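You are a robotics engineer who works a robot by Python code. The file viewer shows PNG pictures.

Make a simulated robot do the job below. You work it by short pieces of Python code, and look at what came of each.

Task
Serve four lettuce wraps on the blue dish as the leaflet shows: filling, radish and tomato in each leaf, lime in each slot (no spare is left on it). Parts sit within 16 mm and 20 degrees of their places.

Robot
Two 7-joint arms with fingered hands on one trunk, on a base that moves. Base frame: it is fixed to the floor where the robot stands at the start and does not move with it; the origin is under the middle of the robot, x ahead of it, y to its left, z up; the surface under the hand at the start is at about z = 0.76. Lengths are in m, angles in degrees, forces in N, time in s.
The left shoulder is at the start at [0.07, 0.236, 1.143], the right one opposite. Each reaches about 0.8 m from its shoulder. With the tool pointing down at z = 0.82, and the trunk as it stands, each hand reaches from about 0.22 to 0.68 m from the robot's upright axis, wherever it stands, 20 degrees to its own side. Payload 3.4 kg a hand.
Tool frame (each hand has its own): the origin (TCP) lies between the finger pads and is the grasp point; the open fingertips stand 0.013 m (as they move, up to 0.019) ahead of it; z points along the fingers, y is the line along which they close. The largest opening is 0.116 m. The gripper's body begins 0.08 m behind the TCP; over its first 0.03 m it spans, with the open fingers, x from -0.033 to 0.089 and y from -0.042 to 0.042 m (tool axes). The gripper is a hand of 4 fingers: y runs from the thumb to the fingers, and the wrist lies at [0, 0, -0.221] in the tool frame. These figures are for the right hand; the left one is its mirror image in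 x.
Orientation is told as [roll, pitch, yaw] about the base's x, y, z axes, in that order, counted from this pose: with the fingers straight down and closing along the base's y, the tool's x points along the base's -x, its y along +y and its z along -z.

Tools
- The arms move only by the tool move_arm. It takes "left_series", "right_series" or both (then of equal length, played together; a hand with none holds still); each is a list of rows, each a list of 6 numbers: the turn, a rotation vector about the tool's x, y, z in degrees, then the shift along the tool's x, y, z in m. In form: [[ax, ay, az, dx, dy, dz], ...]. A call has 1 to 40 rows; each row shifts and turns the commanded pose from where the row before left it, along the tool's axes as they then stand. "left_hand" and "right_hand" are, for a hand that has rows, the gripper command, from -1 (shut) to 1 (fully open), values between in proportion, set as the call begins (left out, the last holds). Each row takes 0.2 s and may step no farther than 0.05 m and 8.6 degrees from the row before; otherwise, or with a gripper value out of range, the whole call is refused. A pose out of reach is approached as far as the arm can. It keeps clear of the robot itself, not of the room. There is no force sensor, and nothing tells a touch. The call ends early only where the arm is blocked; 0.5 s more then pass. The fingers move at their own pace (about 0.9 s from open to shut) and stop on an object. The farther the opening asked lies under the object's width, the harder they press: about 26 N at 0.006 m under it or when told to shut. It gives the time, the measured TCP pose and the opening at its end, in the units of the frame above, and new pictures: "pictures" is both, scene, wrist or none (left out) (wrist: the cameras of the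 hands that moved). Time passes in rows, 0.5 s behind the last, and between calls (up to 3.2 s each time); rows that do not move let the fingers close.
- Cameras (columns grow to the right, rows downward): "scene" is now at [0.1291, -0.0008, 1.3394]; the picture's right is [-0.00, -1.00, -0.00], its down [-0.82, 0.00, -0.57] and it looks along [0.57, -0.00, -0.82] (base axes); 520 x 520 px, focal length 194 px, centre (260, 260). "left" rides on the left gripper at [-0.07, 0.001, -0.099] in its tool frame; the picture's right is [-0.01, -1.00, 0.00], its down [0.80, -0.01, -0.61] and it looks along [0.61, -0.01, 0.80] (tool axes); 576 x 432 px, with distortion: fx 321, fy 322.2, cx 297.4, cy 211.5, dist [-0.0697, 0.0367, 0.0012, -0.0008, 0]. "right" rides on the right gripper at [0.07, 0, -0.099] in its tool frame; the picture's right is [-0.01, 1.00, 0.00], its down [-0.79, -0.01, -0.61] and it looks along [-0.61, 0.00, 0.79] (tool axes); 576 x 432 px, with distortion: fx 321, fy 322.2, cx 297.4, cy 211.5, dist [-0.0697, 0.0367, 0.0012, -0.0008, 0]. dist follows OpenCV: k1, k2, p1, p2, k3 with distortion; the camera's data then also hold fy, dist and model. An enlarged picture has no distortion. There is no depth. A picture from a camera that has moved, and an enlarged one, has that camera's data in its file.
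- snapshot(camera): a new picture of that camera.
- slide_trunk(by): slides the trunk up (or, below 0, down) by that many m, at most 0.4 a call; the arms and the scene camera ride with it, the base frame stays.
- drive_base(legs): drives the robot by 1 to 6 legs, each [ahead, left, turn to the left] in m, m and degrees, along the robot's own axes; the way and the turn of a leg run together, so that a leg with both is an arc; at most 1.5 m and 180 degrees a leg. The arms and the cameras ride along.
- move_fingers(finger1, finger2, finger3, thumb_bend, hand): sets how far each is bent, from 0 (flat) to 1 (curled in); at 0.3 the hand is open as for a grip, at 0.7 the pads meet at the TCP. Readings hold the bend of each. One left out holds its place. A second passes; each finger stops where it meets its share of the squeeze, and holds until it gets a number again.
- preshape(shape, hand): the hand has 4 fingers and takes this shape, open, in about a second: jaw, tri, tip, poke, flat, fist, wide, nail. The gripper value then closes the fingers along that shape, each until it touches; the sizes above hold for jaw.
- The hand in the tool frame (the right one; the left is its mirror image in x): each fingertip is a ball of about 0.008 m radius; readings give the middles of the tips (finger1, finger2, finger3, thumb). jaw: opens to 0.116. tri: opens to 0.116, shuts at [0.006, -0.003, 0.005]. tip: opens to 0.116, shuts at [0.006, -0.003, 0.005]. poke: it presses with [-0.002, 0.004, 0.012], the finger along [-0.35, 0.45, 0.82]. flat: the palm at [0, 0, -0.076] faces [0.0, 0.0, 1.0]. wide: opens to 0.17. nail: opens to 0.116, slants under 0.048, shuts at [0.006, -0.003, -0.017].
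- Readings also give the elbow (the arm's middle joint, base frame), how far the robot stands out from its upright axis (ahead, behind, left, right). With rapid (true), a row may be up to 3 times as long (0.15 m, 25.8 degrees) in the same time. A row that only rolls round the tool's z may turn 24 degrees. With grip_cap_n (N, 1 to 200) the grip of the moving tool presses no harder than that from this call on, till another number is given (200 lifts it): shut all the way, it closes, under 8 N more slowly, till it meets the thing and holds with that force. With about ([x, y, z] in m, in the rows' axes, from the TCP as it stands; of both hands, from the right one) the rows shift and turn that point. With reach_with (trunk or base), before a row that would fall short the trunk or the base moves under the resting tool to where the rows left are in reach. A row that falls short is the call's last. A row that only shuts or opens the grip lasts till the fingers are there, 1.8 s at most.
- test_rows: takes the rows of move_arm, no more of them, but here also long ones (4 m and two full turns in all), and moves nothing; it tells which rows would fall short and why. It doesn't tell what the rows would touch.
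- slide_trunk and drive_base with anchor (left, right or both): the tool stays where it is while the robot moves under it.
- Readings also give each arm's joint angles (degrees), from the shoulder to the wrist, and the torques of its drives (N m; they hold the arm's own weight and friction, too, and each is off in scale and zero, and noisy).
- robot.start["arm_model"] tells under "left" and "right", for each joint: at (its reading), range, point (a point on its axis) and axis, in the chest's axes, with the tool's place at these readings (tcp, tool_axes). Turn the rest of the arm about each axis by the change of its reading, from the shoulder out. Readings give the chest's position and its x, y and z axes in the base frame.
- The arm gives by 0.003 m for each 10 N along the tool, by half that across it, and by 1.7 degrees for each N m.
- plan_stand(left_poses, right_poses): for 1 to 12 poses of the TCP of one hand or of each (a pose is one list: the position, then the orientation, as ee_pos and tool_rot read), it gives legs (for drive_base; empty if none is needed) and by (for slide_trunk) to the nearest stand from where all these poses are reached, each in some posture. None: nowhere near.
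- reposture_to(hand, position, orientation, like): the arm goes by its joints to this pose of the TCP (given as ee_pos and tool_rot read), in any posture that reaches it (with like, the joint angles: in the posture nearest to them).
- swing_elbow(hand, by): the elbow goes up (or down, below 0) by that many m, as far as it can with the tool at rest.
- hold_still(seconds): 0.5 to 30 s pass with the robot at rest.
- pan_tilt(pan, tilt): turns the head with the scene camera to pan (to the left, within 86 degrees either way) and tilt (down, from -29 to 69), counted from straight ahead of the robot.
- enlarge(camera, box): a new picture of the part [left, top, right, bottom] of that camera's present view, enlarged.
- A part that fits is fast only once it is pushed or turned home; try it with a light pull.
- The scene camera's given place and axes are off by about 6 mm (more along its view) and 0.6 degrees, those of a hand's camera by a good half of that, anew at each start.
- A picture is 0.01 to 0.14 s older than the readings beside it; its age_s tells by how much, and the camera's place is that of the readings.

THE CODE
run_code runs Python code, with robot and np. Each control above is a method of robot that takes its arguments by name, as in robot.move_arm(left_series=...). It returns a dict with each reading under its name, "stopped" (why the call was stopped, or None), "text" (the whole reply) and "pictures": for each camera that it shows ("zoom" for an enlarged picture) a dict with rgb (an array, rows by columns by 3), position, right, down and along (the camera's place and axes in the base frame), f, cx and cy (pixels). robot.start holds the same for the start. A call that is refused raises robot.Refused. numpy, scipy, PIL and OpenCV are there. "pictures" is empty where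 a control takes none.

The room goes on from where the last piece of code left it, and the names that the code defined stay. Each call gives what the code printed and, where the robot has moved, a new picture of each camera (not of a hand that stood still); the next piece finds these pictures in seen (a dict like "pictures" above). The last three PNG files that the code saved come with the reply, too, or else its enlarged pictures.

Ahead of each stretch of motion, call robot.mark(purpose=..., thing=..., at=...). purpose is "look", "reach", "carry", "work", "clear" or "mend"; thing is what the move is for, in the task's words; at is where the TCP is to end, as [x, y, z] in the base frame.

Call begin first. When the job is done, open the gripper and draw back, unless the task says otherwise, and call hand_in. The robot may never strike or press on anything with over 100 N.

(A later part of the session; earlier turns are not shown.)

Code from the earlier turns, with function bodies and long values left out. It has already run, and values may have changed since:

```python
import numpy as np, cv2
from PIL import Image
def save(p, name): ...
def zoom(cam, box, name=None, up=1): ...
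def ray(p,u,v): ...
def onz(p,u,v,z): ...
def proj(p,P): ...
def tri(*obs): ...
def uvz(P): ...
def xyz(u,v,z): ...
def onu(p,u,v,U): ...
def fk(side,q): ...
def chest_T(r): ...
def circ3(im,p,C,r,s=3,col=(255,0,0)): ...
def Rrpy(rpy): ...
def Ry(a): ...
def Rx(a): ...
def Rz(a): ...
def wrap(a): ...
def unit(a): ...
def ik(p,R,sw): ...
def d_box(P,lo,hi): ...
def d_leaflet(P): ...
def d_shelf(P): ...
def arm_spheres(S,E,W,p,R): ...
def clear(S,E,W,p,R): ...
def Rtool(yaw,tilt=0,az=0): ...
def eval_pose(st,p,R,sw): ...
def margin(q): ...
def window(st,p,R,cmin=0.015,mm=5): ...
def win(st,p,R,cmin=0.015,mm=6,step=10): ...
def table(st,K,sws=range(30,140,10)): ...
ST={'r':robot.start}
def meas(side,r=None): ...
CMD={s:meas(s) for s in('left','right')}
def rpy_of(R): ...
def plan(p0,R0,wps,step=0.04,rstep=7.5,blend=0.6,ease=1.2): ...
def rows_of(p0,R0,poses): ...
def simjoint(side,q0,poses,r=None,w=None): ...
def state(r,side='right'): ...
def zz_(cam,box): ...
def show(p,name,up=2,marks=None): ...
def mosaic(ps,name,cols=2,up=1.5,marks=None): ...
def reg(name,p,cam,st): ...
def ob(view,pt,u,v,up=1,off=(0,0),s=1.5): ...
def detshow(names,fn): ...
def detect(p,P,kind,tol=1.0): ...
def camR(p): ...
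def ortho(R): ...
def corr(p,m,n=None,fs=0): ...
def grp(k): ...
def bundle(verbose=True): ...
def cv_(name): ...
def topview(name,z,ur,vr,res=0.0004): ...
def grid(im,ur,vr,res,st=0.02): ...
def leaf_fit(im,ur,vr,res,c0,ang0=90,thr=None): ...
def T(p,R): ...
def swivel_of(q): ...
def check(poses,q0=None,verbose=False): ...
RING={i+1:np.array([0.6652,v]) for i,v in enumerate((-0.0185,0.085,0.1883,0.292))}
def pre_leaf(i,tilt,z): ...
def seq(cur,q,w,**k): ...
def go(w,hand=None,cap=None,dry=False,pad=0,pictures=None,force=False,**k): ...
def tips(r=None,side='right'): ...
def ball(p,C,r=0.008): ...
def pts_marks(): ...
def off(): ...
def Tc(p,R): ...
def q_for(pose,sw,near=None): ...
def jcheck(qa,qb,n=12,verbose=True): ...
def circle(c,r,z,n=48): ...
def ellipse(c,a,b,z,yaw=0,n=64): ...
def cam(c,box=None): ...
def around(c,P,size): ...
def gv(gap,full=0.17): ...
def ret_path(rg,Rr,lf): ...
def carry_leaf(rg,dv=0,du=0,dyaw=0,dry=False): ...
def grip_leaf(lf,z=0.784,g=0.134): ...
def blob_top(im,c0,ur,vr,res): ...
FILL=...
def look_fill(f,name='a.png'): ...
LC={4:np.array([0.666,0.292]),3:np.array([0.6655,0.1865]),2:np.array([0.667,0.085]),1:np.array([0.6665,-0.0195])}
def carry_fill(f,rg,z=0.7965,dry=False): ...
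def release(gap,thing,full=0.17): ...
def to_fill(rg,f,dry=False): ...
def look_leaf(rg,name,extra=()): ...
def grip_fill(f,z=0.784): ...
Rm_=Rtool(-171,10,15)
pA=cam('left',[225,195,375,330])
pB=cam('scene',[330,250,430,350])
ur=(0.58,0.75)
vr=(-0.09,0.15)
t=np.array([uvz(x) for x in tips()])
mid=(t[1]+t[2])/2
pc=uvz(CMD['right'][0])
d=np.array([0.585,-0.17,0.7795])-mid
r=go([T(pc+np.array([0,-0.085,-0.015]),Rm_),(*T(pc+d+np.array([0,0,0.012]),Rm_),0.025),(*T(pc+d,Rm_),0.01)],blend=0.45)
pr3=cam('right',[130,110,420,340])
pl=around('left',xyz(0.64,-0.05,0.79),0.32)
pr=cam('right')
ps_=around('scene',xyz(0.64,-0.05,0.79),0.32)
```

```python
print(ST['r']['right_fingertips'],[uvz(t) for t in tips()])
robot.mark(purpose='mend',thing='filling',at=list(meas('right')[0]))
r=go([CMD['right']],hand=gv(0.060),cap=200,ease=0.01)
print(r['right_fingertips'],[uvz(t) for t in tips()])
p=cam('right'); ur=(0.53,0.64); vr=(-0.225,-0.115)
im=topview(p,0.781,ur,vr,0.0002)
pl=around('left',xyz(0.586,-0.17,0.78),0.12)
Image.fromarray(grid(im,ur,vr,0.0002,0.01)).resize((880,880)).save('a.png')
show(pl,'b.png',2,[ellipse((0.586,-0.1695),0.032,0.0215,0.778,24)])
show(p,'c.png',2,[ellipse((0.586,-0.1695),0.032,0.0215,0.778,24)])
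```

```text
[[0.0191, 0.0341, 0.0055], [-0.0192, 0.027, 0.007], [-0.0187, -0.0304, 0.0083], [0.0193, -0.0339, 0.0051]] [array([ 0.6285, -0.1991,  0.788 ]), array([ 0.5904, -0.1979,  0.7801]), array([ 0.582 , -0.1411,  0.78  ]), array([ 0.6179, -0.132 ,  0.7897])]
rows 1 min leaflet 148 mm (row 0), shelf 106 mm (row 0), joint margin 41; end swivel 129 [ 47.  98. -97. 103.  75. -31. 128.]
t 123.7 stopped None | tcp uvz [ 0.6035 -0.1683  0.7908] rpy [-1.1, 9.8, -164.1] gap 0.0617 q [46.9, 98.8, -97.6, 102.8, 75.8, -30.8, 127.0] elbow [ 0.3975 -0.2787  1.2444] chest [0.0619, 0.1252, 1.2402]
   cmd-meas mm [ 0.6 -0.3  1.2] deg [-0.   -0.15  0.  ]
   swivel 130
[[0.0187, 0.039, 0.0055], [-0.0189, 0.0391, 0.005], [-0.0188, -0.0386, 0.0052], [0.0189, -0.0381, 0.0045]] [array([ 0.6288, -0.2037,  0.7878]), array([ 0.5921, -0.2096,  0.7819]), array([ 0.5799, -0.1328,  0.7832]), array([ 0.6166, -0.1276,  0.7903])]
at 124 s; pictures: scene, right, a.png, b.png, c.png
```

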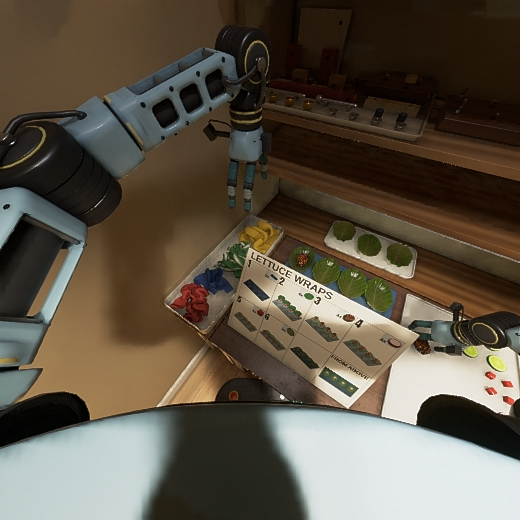

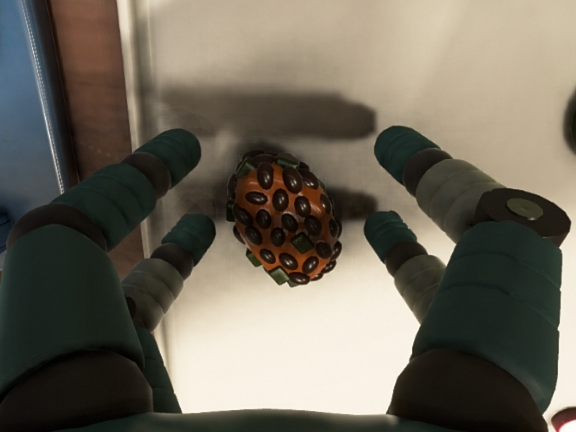

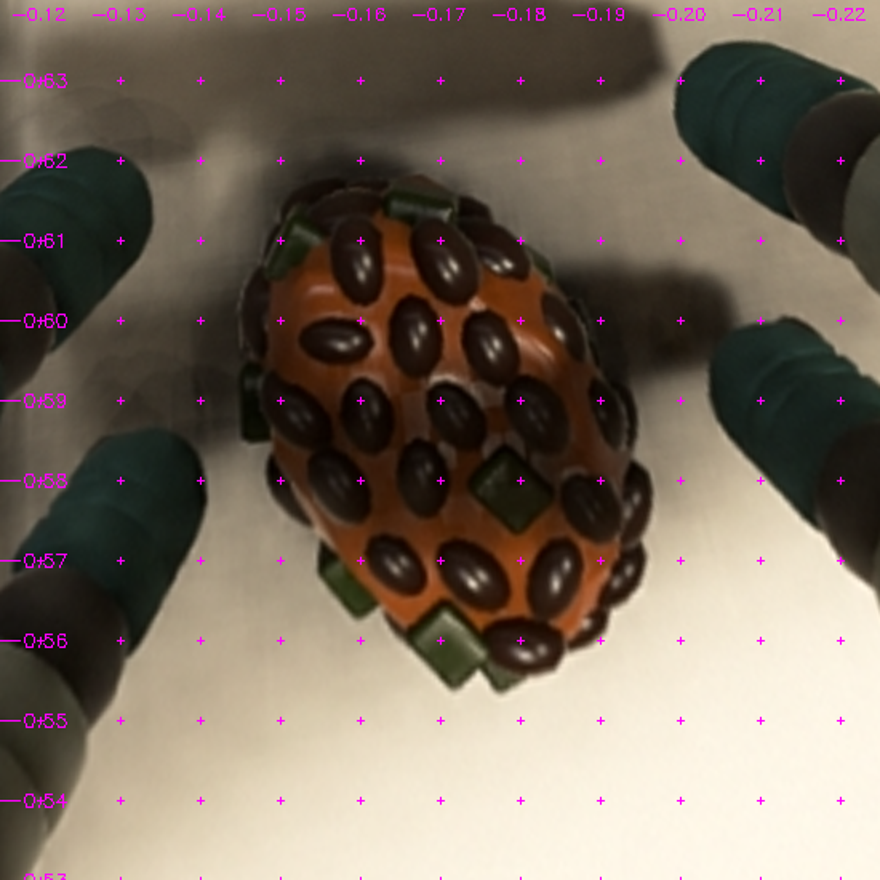

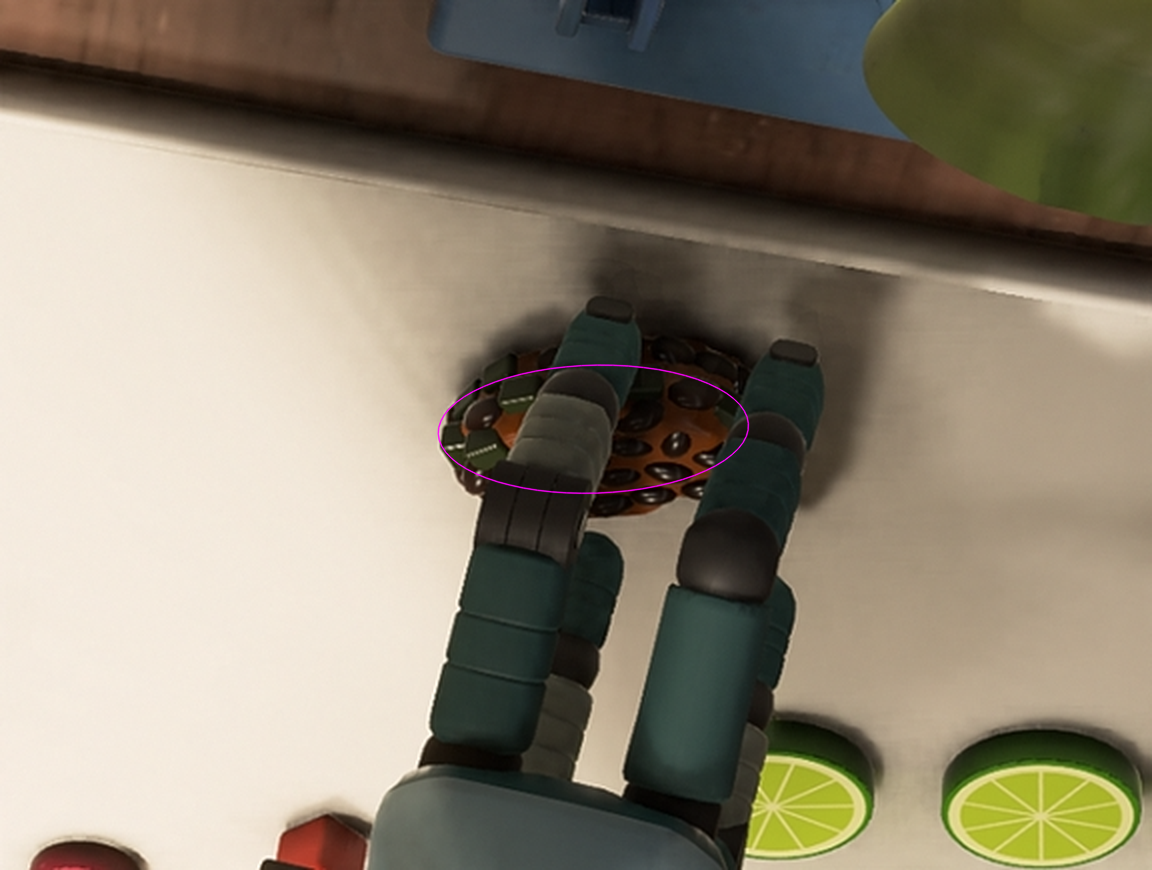

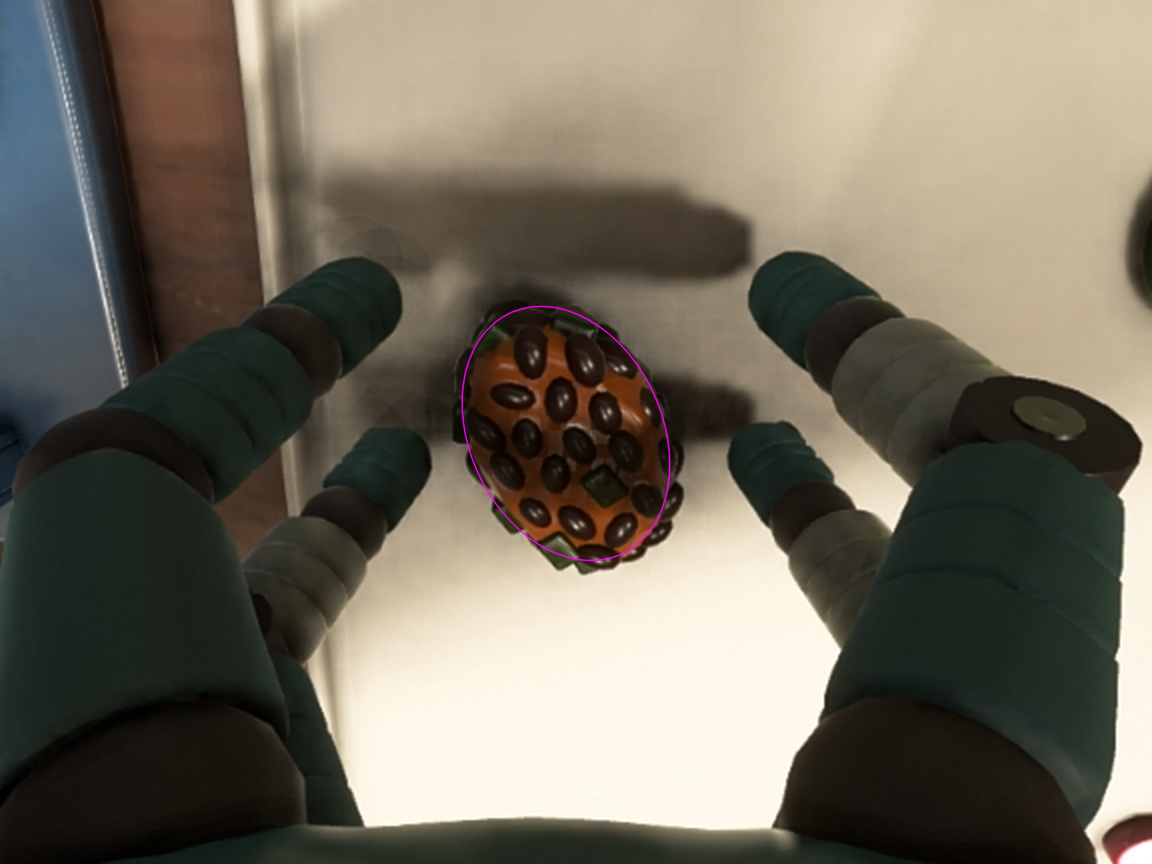

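```python
FILL[3]=(0.5865,-0.1702,22)
R_=Rtool(22-180)
robot.mark(purpose='mend',thing='filling',at=list(xyz(0.5865,-0.1702,0.7822)))
r=go([(*Tc((0.5865,-0.1702,0.7815),R_),0.012)])
print([uvz(t) for t in tips()])
p=cam('right'); show(p,'c.png',2,[ellipse(FILL[3],0.032,0.0215,0.778,22)]+[ball(p,t) for t in tips()])
```

```text
rows 7 min leaflet 148 mm (row 0), shelf 91 mm (row 6), joint margin 41; end swivel 127 [ 47.  94. -96.  98.  85. -42. 107.]
t 125.6 stopped None | tcp uvz [ 0.5868 -0.1696  0.7814] rpy [-0.1, -0.1, -151.2] gap 0.0611 q [46.7, 95.1, -95.5, 98.5, 85.7, -41.2, 106.3] elbow [ 0.4105 -0.268   1.234 ] chest [0.0619, 0.1253, 1.2402]
   cmd-meas mm [ 0.3 -0.9  1.3] deg [-0.04 -0.14  0.2 ]
   swivel 127
[array([ 0.6186, -0.1988,  0.7758]), array([ 0.583 , -0.2114,  0.7764]), array([ 0.5555, -0.1423,  0.7767]), array([ 0.5902, -0.1272,  0.7769])]
at 126 s; pictures: scene, right, c.png
```

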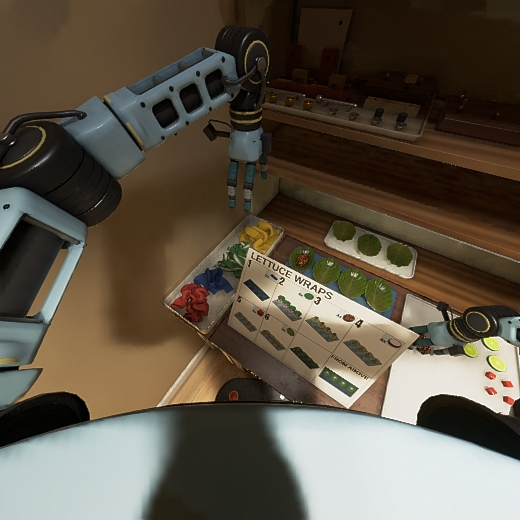

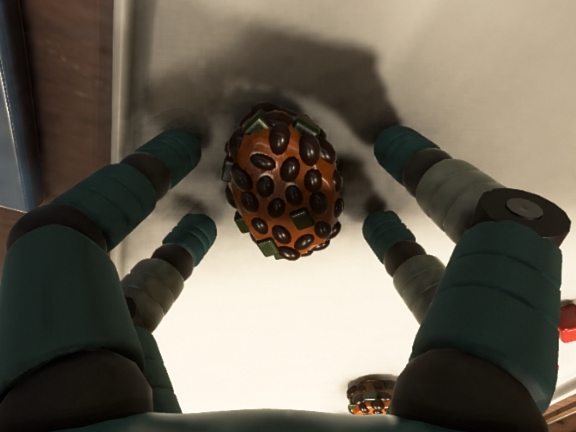

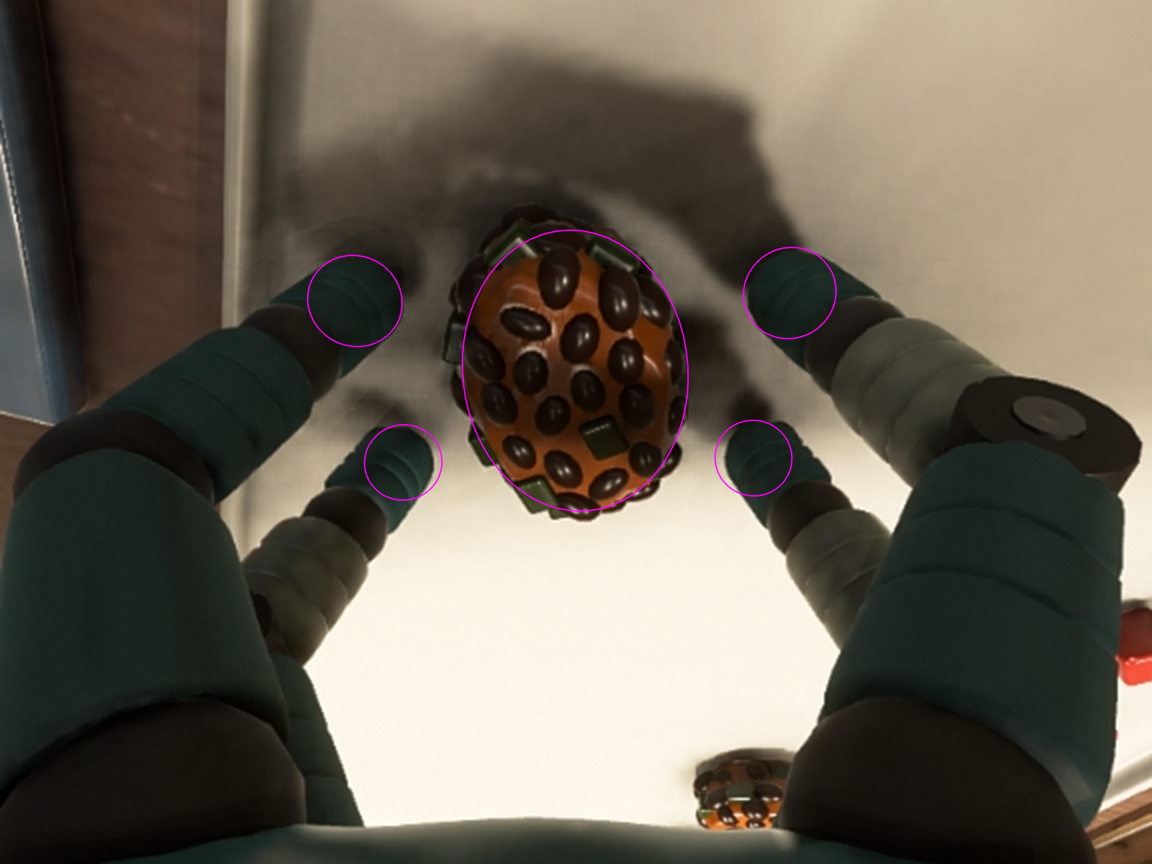

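```python
r=go([Tc((0.5875,-0.1688,0.7826),R_)],hand=-1,cap=13,pad=3,ease=0.01)
print(r['right_fingertips'],[uvz(t) for t in tips()])
p=cam('right'); show(p,'c.png',1.5,[ball(p,t) for t in tips()])
```

```text
rows 4 min leaflet 151 mm (row 0), shelf 90 mm (row 2), joint margin 46; end swivel 127 [ 47.  95. -95.  98.  85. -42. 107.]
t 127.1 stopped None | tcp uvz [ 0.5872 -0.1701  0.7824] rpy [-0.1, -0.1, -151.2] gap 0.0314 q [46.8, 95.3, -95.3, 98.7, 85.7, -41.5, 106.3] elbow [ 0.4101 -0.2713  1.2351] chest [0.0618, 0.1253, 1.2402]
   cmd-meas mm [0.6 0.4 1.5] deg [-0.04 -0.14  0.2 ]
   swivel 127
[[0.0194, 0.0248, 0.005], [-0.019, 0.0282, 0.0052], [-0.0189, -0.0223, 0.0055], [0.0192, -0.0251, 0.0054]] [array([ 0.6145, -0.186 ,  0.7773]), array([ 0.5801, -0.2034,  0.7772]), array([ 0.5614, -0.1564,  0.777 ]), array([ 0.5957, -0.1397,  0.777 ])]
at 127 s; pictures: scene, right, c.png
```

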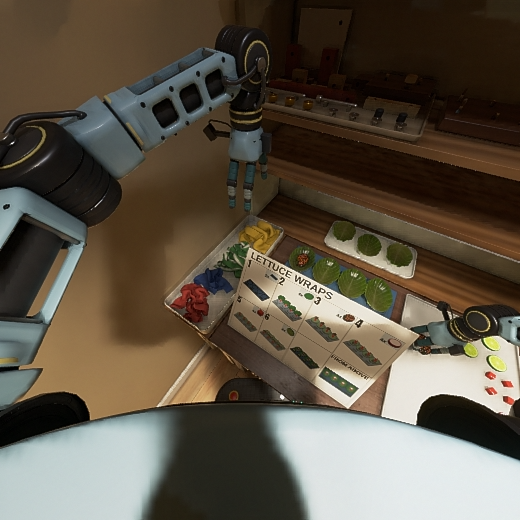

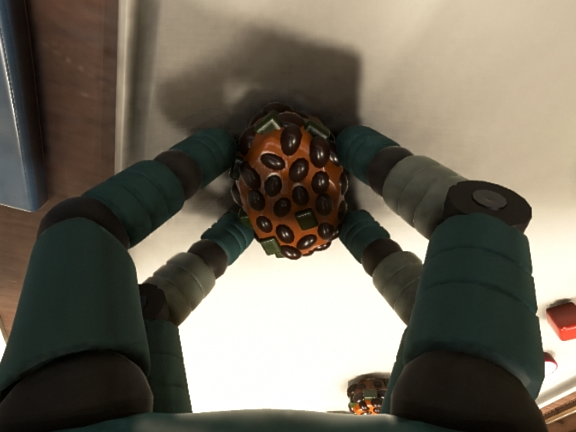

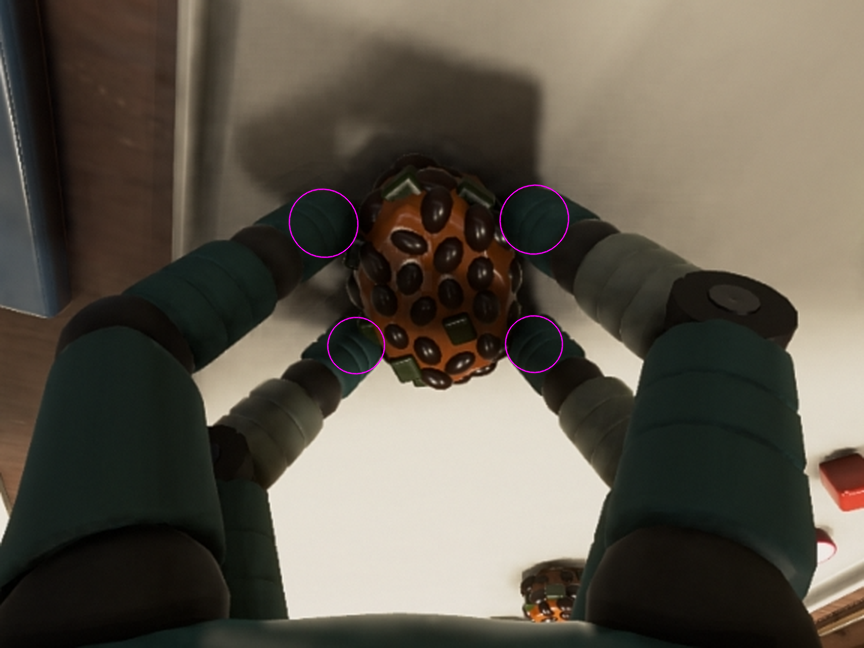

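```python
def lift_fill(f,rg,z=0.795):
    R0=Rtool(FILL[f][2]-180); p=uvz(meas('right')[0]); u,v=LC[rg]
    robot.mark(purpose='carry',thing='filling into a lettuce leaf',at=list(xyz(u,v,z)))
    g0=ST['r']['right_finger_gap']; t0=np.array(ST['r']['right_fingertips'])
    r=go([(*Tc((p[0],p[1],0.805),R0),0.014)])
    t1=np.array(r['right_fingertips']); print(t1)
    return abs(r['right_finger_gap']-g0)<0.003 and np.abs(t1-t0)[:,1].max()<0.003
ok=lift_fill(3,3); print(ok)
p=cam('right'); show(p,'c.png',1.5,[ball(p,t) for t in tips()])
pl=around('left',meas('right')[0],0.12); show(pl,'b.png',1.5)
```

```text
rows 3 min leaflet 151 mm (row 0), shelf 79 mm (row 2), joint margin 42; end swivel 125 [ 48.  98. -93. 102.  86. -45. 106.]
t 128.3 stopped None | tcp uvz [ 0.5892 -0.1692  0.806 ] rpy [-0.1, -0.1, -151.2] gap 0.0304 q [47.8, 98.6, -93.2, 102.1, 86.0, -44.6, 106.2] elbow [ 0.4039 -0.277   1.2484] chest [0.062, 0.1253, 1.2402]
   cmd-meas mm [-1.4 -0.6  0.5] deg [-0.04 -0.14  0.2 ]
   swivel 125
[[ 0.0191  0.0244  0.0042]
 [-0.0195  0.0254  0.0048]
 [-0.0195 -0.0204  0.0041]
 [ 0.019  -0.0219  0.004 ]]
False
at 128 s; pictures: scene, right, c.png, b.png
```

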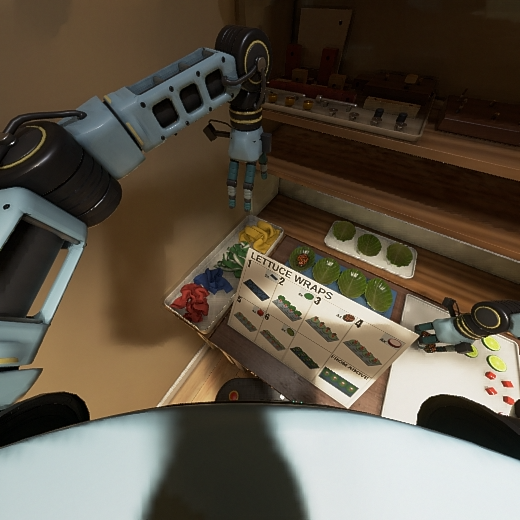

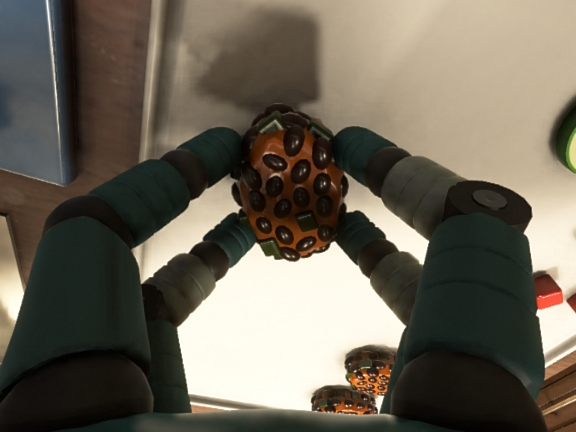

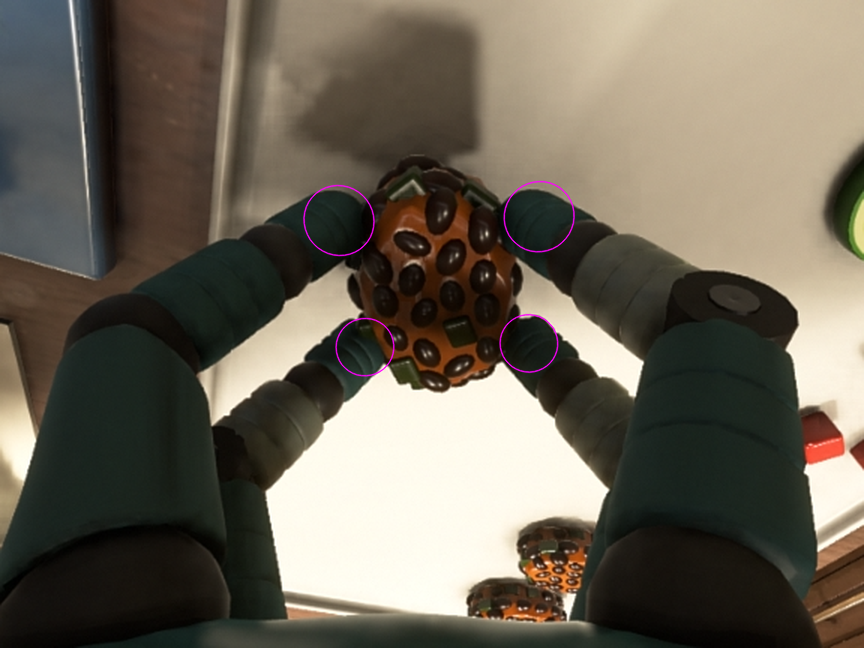

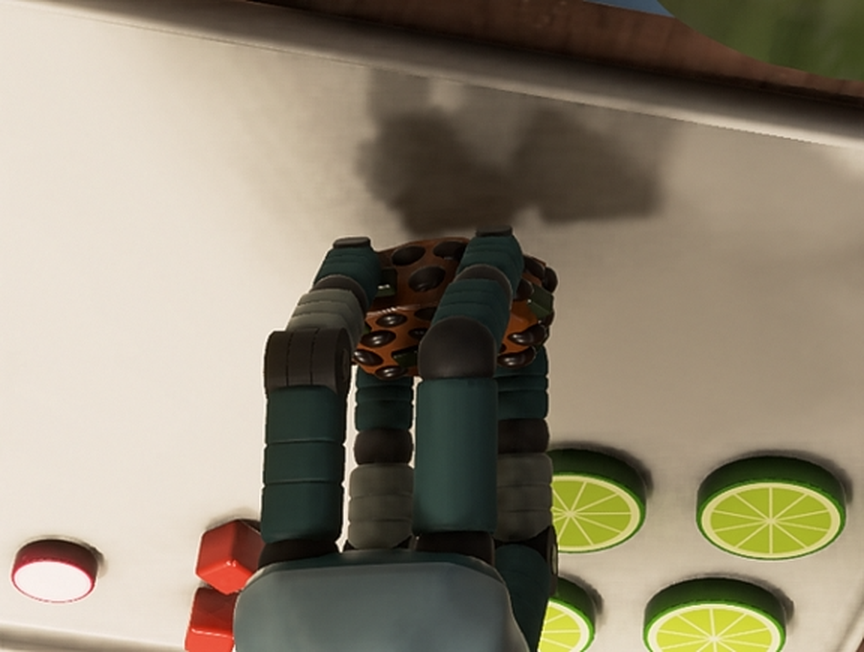

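```python
def carry_fill2(f,rg,z=0.7945,dry=False):
    R0=Rtool(FILL[f][2]-180); R1=Rtool(-180); u,v=LC[rg]; p=uvz(meas('right')[0])
    w=[]
    if p[0]<0.48: w+=[(*Tc((p[0]+0.005,p[1]+0.003,0.815),R0),0.025),T((0.52,-0.22,0.83),Rtool(-118))]
    if rg>1: w+=[T((0.605,-0.11,0.834),Rtool(-142 if p[0]<0.48 else -163)),T((0.64,v-0.025,0.83),R1)]
    else: w+=[T((0.635,v-0.045,0.83),Rtool(-172))]
    w+=[(*T((u-0.002,v-0.001,0.814),R1),0.025),(*T((u,v,z),R1),0.012)]
    return go(w,blend=0.45,dry=dry)
r=carry_fill2(3,3,z=0.796)
print(r['right_fingertips'],[uvz(t) for t in tips()])
look_leaf(3,'a.png');
p=cam('right'); show(p,'c.png',1.5,[ball(p,t) for t in tips()]+[ellipse(LC[3],0.066,0.0495,0.799)])
```

```text
rows 13 min leaflet 69 mm (row 12), shelf 15 mm (row 10), joint margin 14; end swivel 86 [ 61.  37. -83.  66.  73. -70. 153.]
t 131.4 stopped None | tcp uvz [0.6669 0.1883 0.7961] rpy [-0.1, -0.2, -173.1] gap 0.0301 q [61.5, 38.5, -85.0, 66.8, 74.2, -69.4, 153.3] elbow [ 0.5115 -0.0571  1.1324] chest [0.0611, 0.1299, 1.2391]
   cmd-meas mm [-1.4 -1.8 -0.1] deg [-0.08 -0.21  0.1 ]
   swivel 88
[[0.0179, 0.0225, 0.0041], [-0.0195, 0.0254, 0.0048], [-0.0195, -0.0204, 0.0041], [0.019, -0.0219, 0.004]] [array([0.6848, 0.1658, 0.7919]), array([0.6474, 0.163 , 0.7913]), array([0.6474, 0.2088, 0.7921]), array([0.6859, 0.2102, 0.7921])]
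at 131 s; pictures: scene, right, a.png, c.png
```

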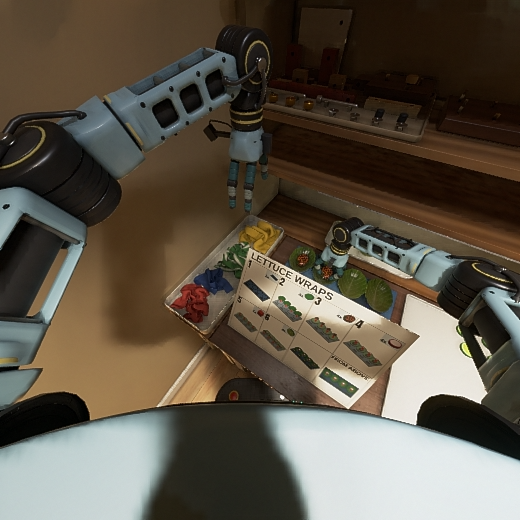

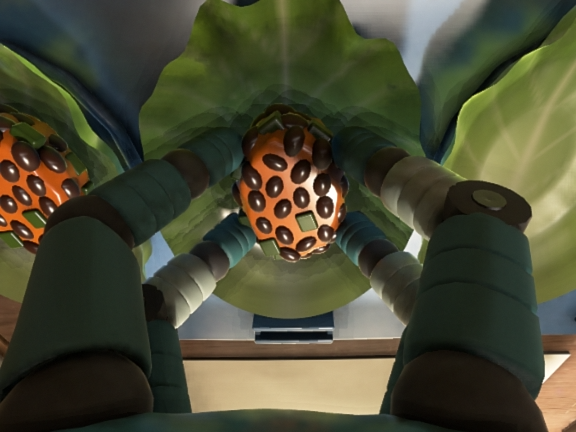

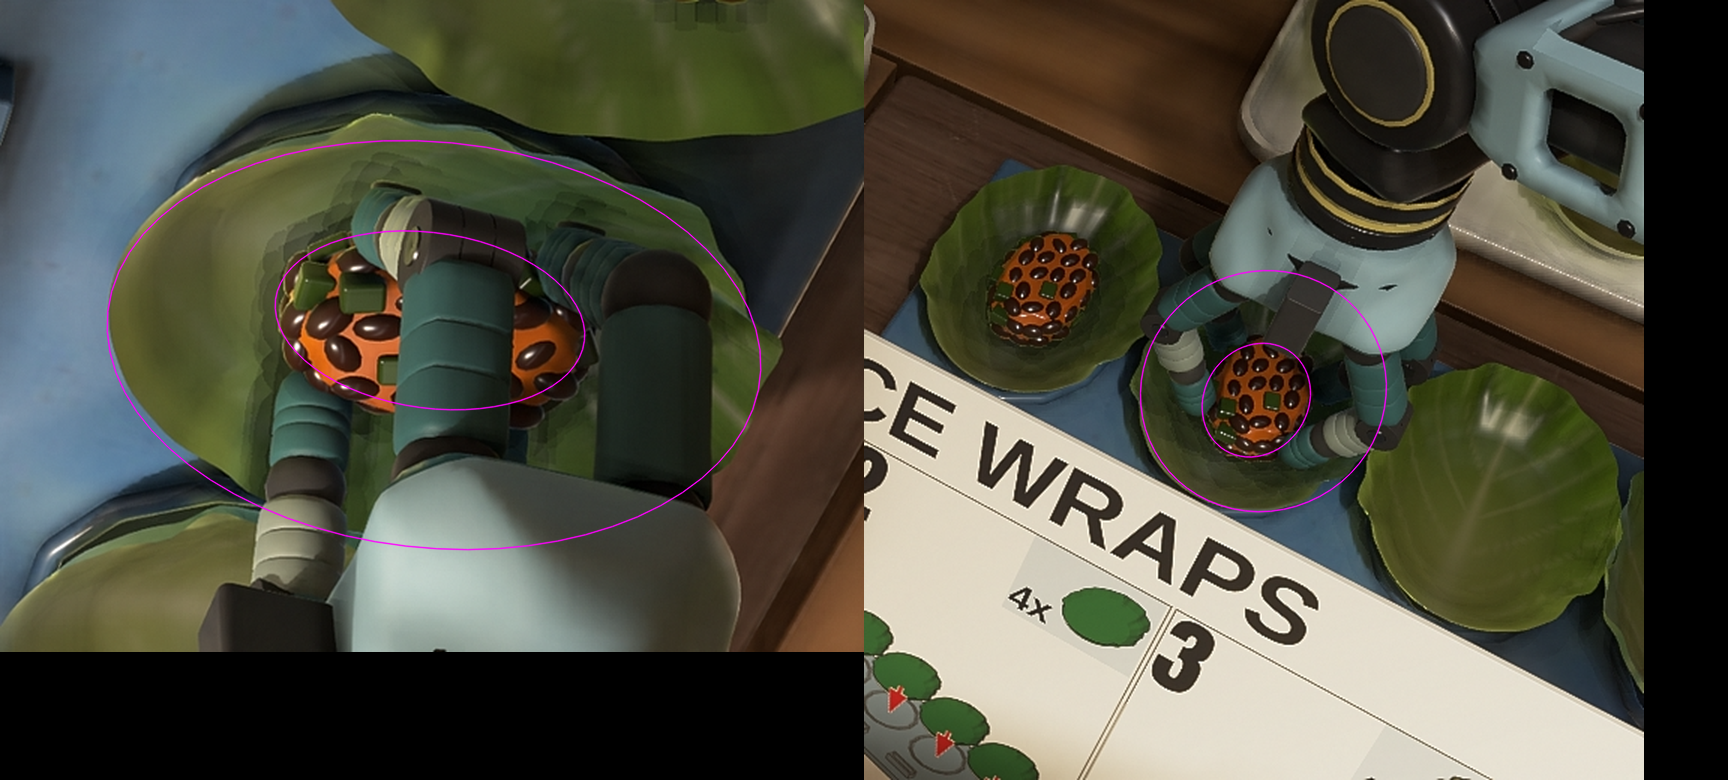

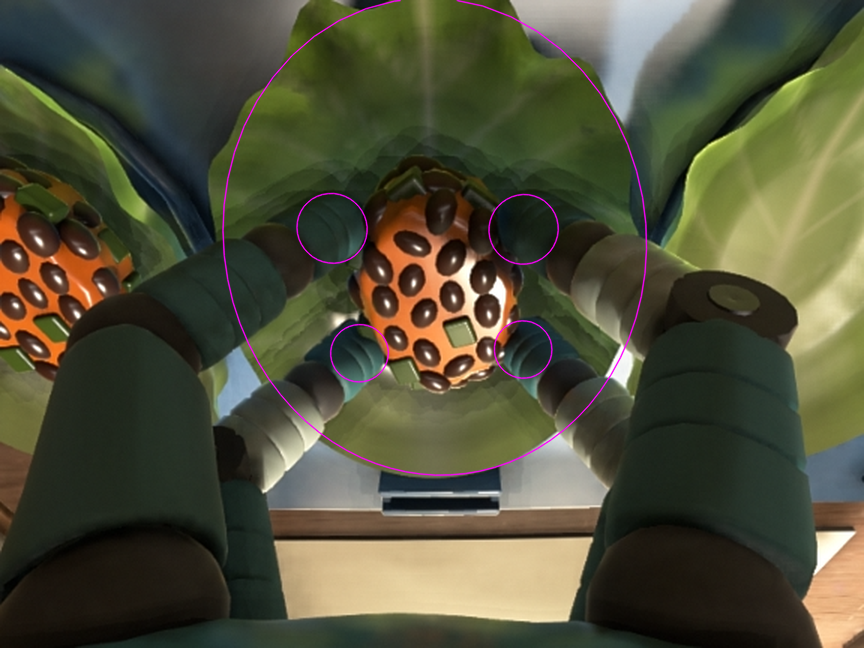

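```python
R1=Rtool(-180)
r=go([Tc((0.6662,0.1883,0.7938),R1)],ease=0.01)
r=release(0.042,'filling')
print(r['right_fingertips'])
look_leaf(3,'a.png');
p=cam('right'); show(p,'c.png',1.5,[ball(p,t) for t in tips()]+[ellipse(LC[3],0.066,0.0495,0.799)])
```

```text
rows 1 min leaflet 71 mm (row 0), shelf 28 mm (row 0), joint margin 19; end swivel 88 [ 61.  38. -85.  67.  74. -69. 153.]
t 132.0 stopped None | tcp uvz [0.6655 0.1871 0.7955] rpy [-0.1, -0.1, -173.1] gap 0.0301 q [61.4, 38.6, -85.0, 67.0, 74.0, -69.3, 153.4] elbow [ 0.5126 -0.0548  1.1303] chest [0.061, 0.1299, 1.2392]
   cmd-meas mm [-0.7 -0.6 -1.8] deg [-0.09 -0.11  0.1 ]
   swivel 88
rows 1 min leaflet 71 mm (row 0), shelf 28 mm (row 0), joint margin 19; end swivel 88 [ 61.  38. -85.  66.  74. -69. 153.]
t 133.6 stopped None | tcp uvz [0.6662 0.188  0.7951] rpy [-0.3, 0.0, -173.1] gap 0.0399 q [61.5, 38.5, -84.9, 66.9, 74.0, -69.4, 153.4] elbow [ 0.5131 -0.0514  1.1297] chest [0.0601, 0.13, 1.2402]
   cmd-meas mm [-1.4 -1.5 -1.4] deg [-0.3  -0.04  0.1 ]
   swivel 88
[[0.0189, 0.028, 0.0036], [-0.0188, 0.0302, 0.0045], [-0.0194, -0.0264, 0.0054], [0.0188, -0.0264, 0.0035]]
at 134 s; pictures: scene, right, a.png, c.png
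```

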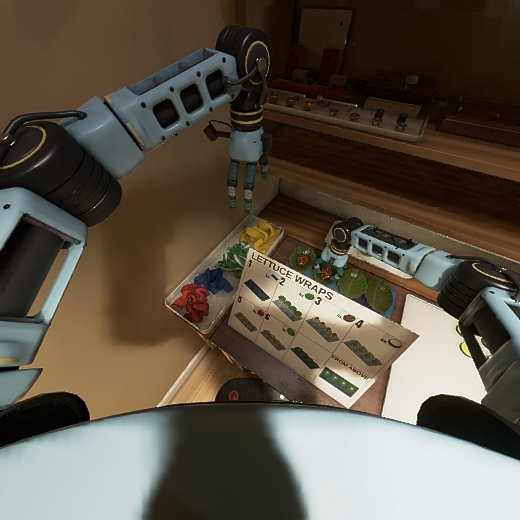

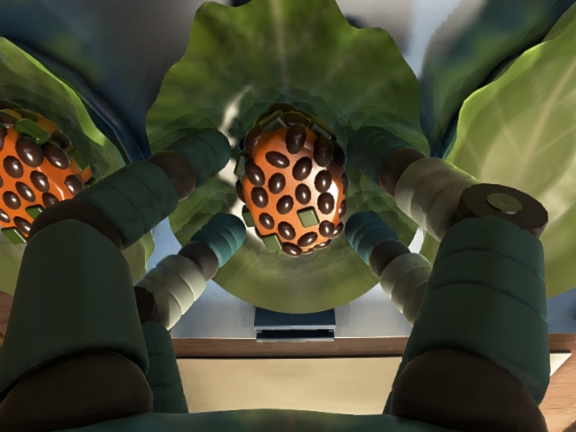

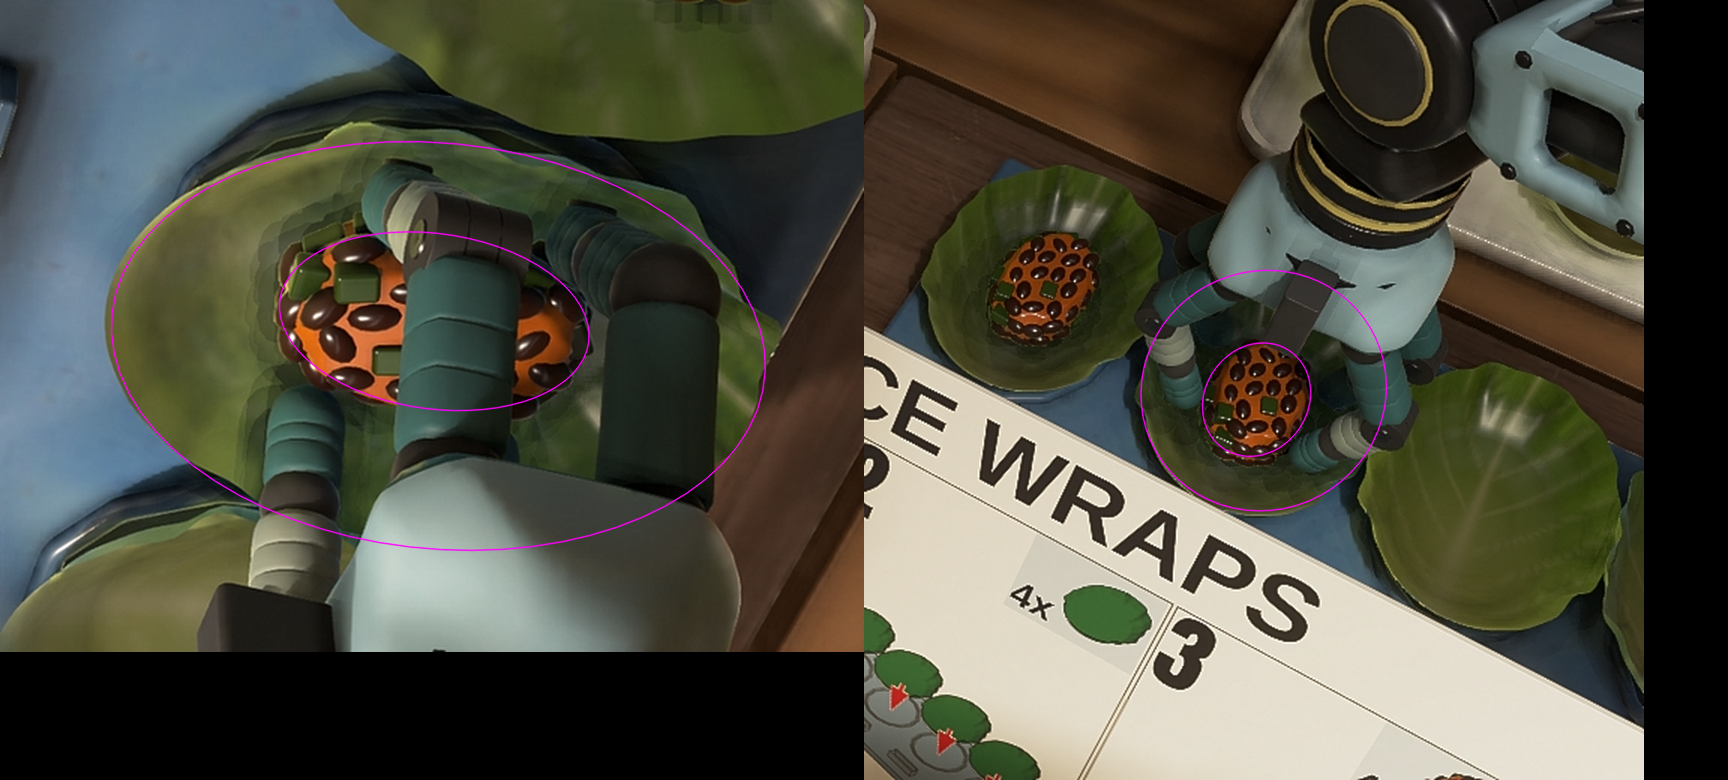

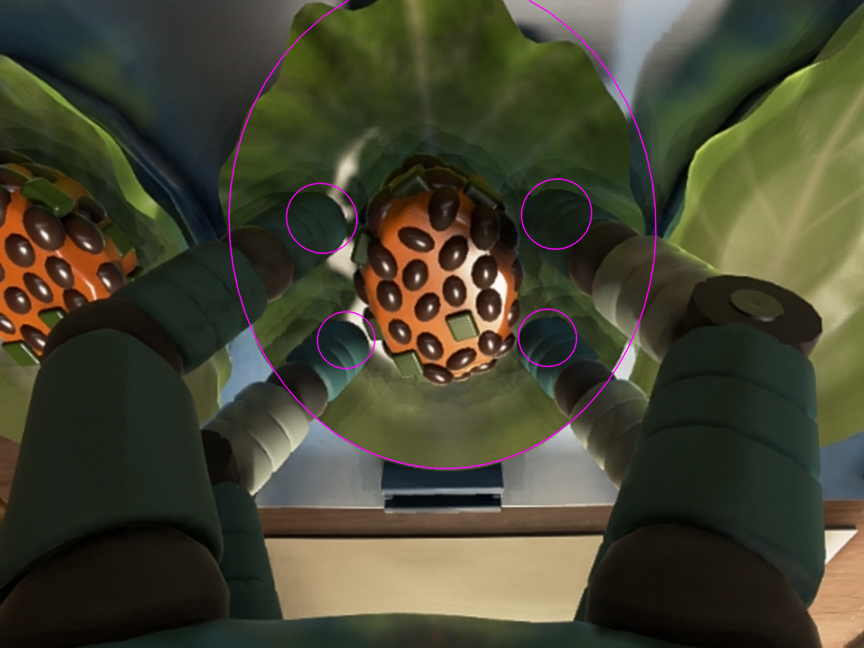

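```python
robot.mark(purpose='clear',thing='filling',at=list(xyz(0.664,0.188,0.817)))
R1=Rtool(-180)
r=go([(*T((0.6635,0.1865,0.816),R1),0.02),T((0.645,0.15,0.826),R1)],blend=0.4,dry=True)
w=[(*T((0.6635,0.1865,0.816),R1),0.02),T((0.648,0.14,0.826),Rtool(-178)),T((0.652,0.03,0.826),Rtool(-175)),(*T((0.664,-0.006,0.819),Rtool(-173)),0.025)]
r=go(w,blend=0.4,dry=True)
```

```text
rows 4 min leaflet 74 mm (row 0), shelf 14 mm (row 1), joint margin 14; end swivel 89 [ 62.  50. -85.  83.  74. -72. 158.]
NOT MOVED: every row is in reach
rows 8 min leaflet 75 mm (row 0), shelf 8 mm (row 7), joint margin 17; end swivel 102 [ 57.  72. -85.  89.  80. -63. 135.]
NOT MOVED: every row is in reach
at 134 s; pictures: scene
```

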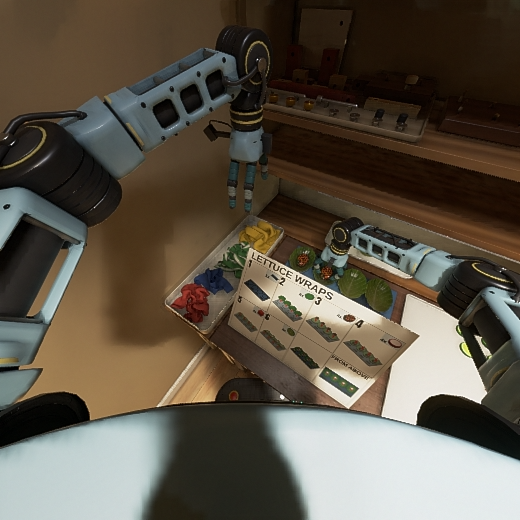

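```python
w=[(*T((0.6635,0.1865,0.816),R1),0.02),T((0.648,0.14,0.826),Rtool(-178,2,0)),T((0.655,0.035,0.828),Rtool(-176,4,0)),(*T((0.667,-0.008,0.818),Rtool(-175,4,0)),0.025)]
robot.mark(purpose='mend',thing='lettuce leaf',at=list(xyz(0.667,-0.008,0.818)))
r=go(w,blend=0.4)
pl=around('left',xyz(0.666,0.03,0.79),0.26); s=around('scene',xyz(0.666,0.03,0.79),0.26)
E=[ellipse(LC[i],0.066,0.0495,0.799) for i in (1,2,3)]
mosaic([pl,s],'a.png',2,1.6,E)
p=cam('right'); show(p,'c.png',2,[ball(p,t) for t in tips()]+E)
```

```text
rows 9 min leaflet 75 mm (row 0), shelf 14 mm (row 1), joint margin 16; end swivel 103 [ 57.  74. -86.  92.  75. -60. 141.]
t 136.4 stopped None | tcp uvz [ 0.6663 -0.0066  0.8186] rpy [0.5, 4.0, -168.0] gap 0.0433 q [56.2, 74.5, -85.5, 93.7, 74.4, -60.3, 141.6] elbow [ 0.4716 -0.2113  1.1869] chest [0.0616, 0.1287, 1.2404]
   cmd-meas mm [ 0.7 -1.4 -0.6] deg [0.14 0.05 0.02]
   swivel 102
at 136 s; pictures: scene, right, a.png, c.png
```

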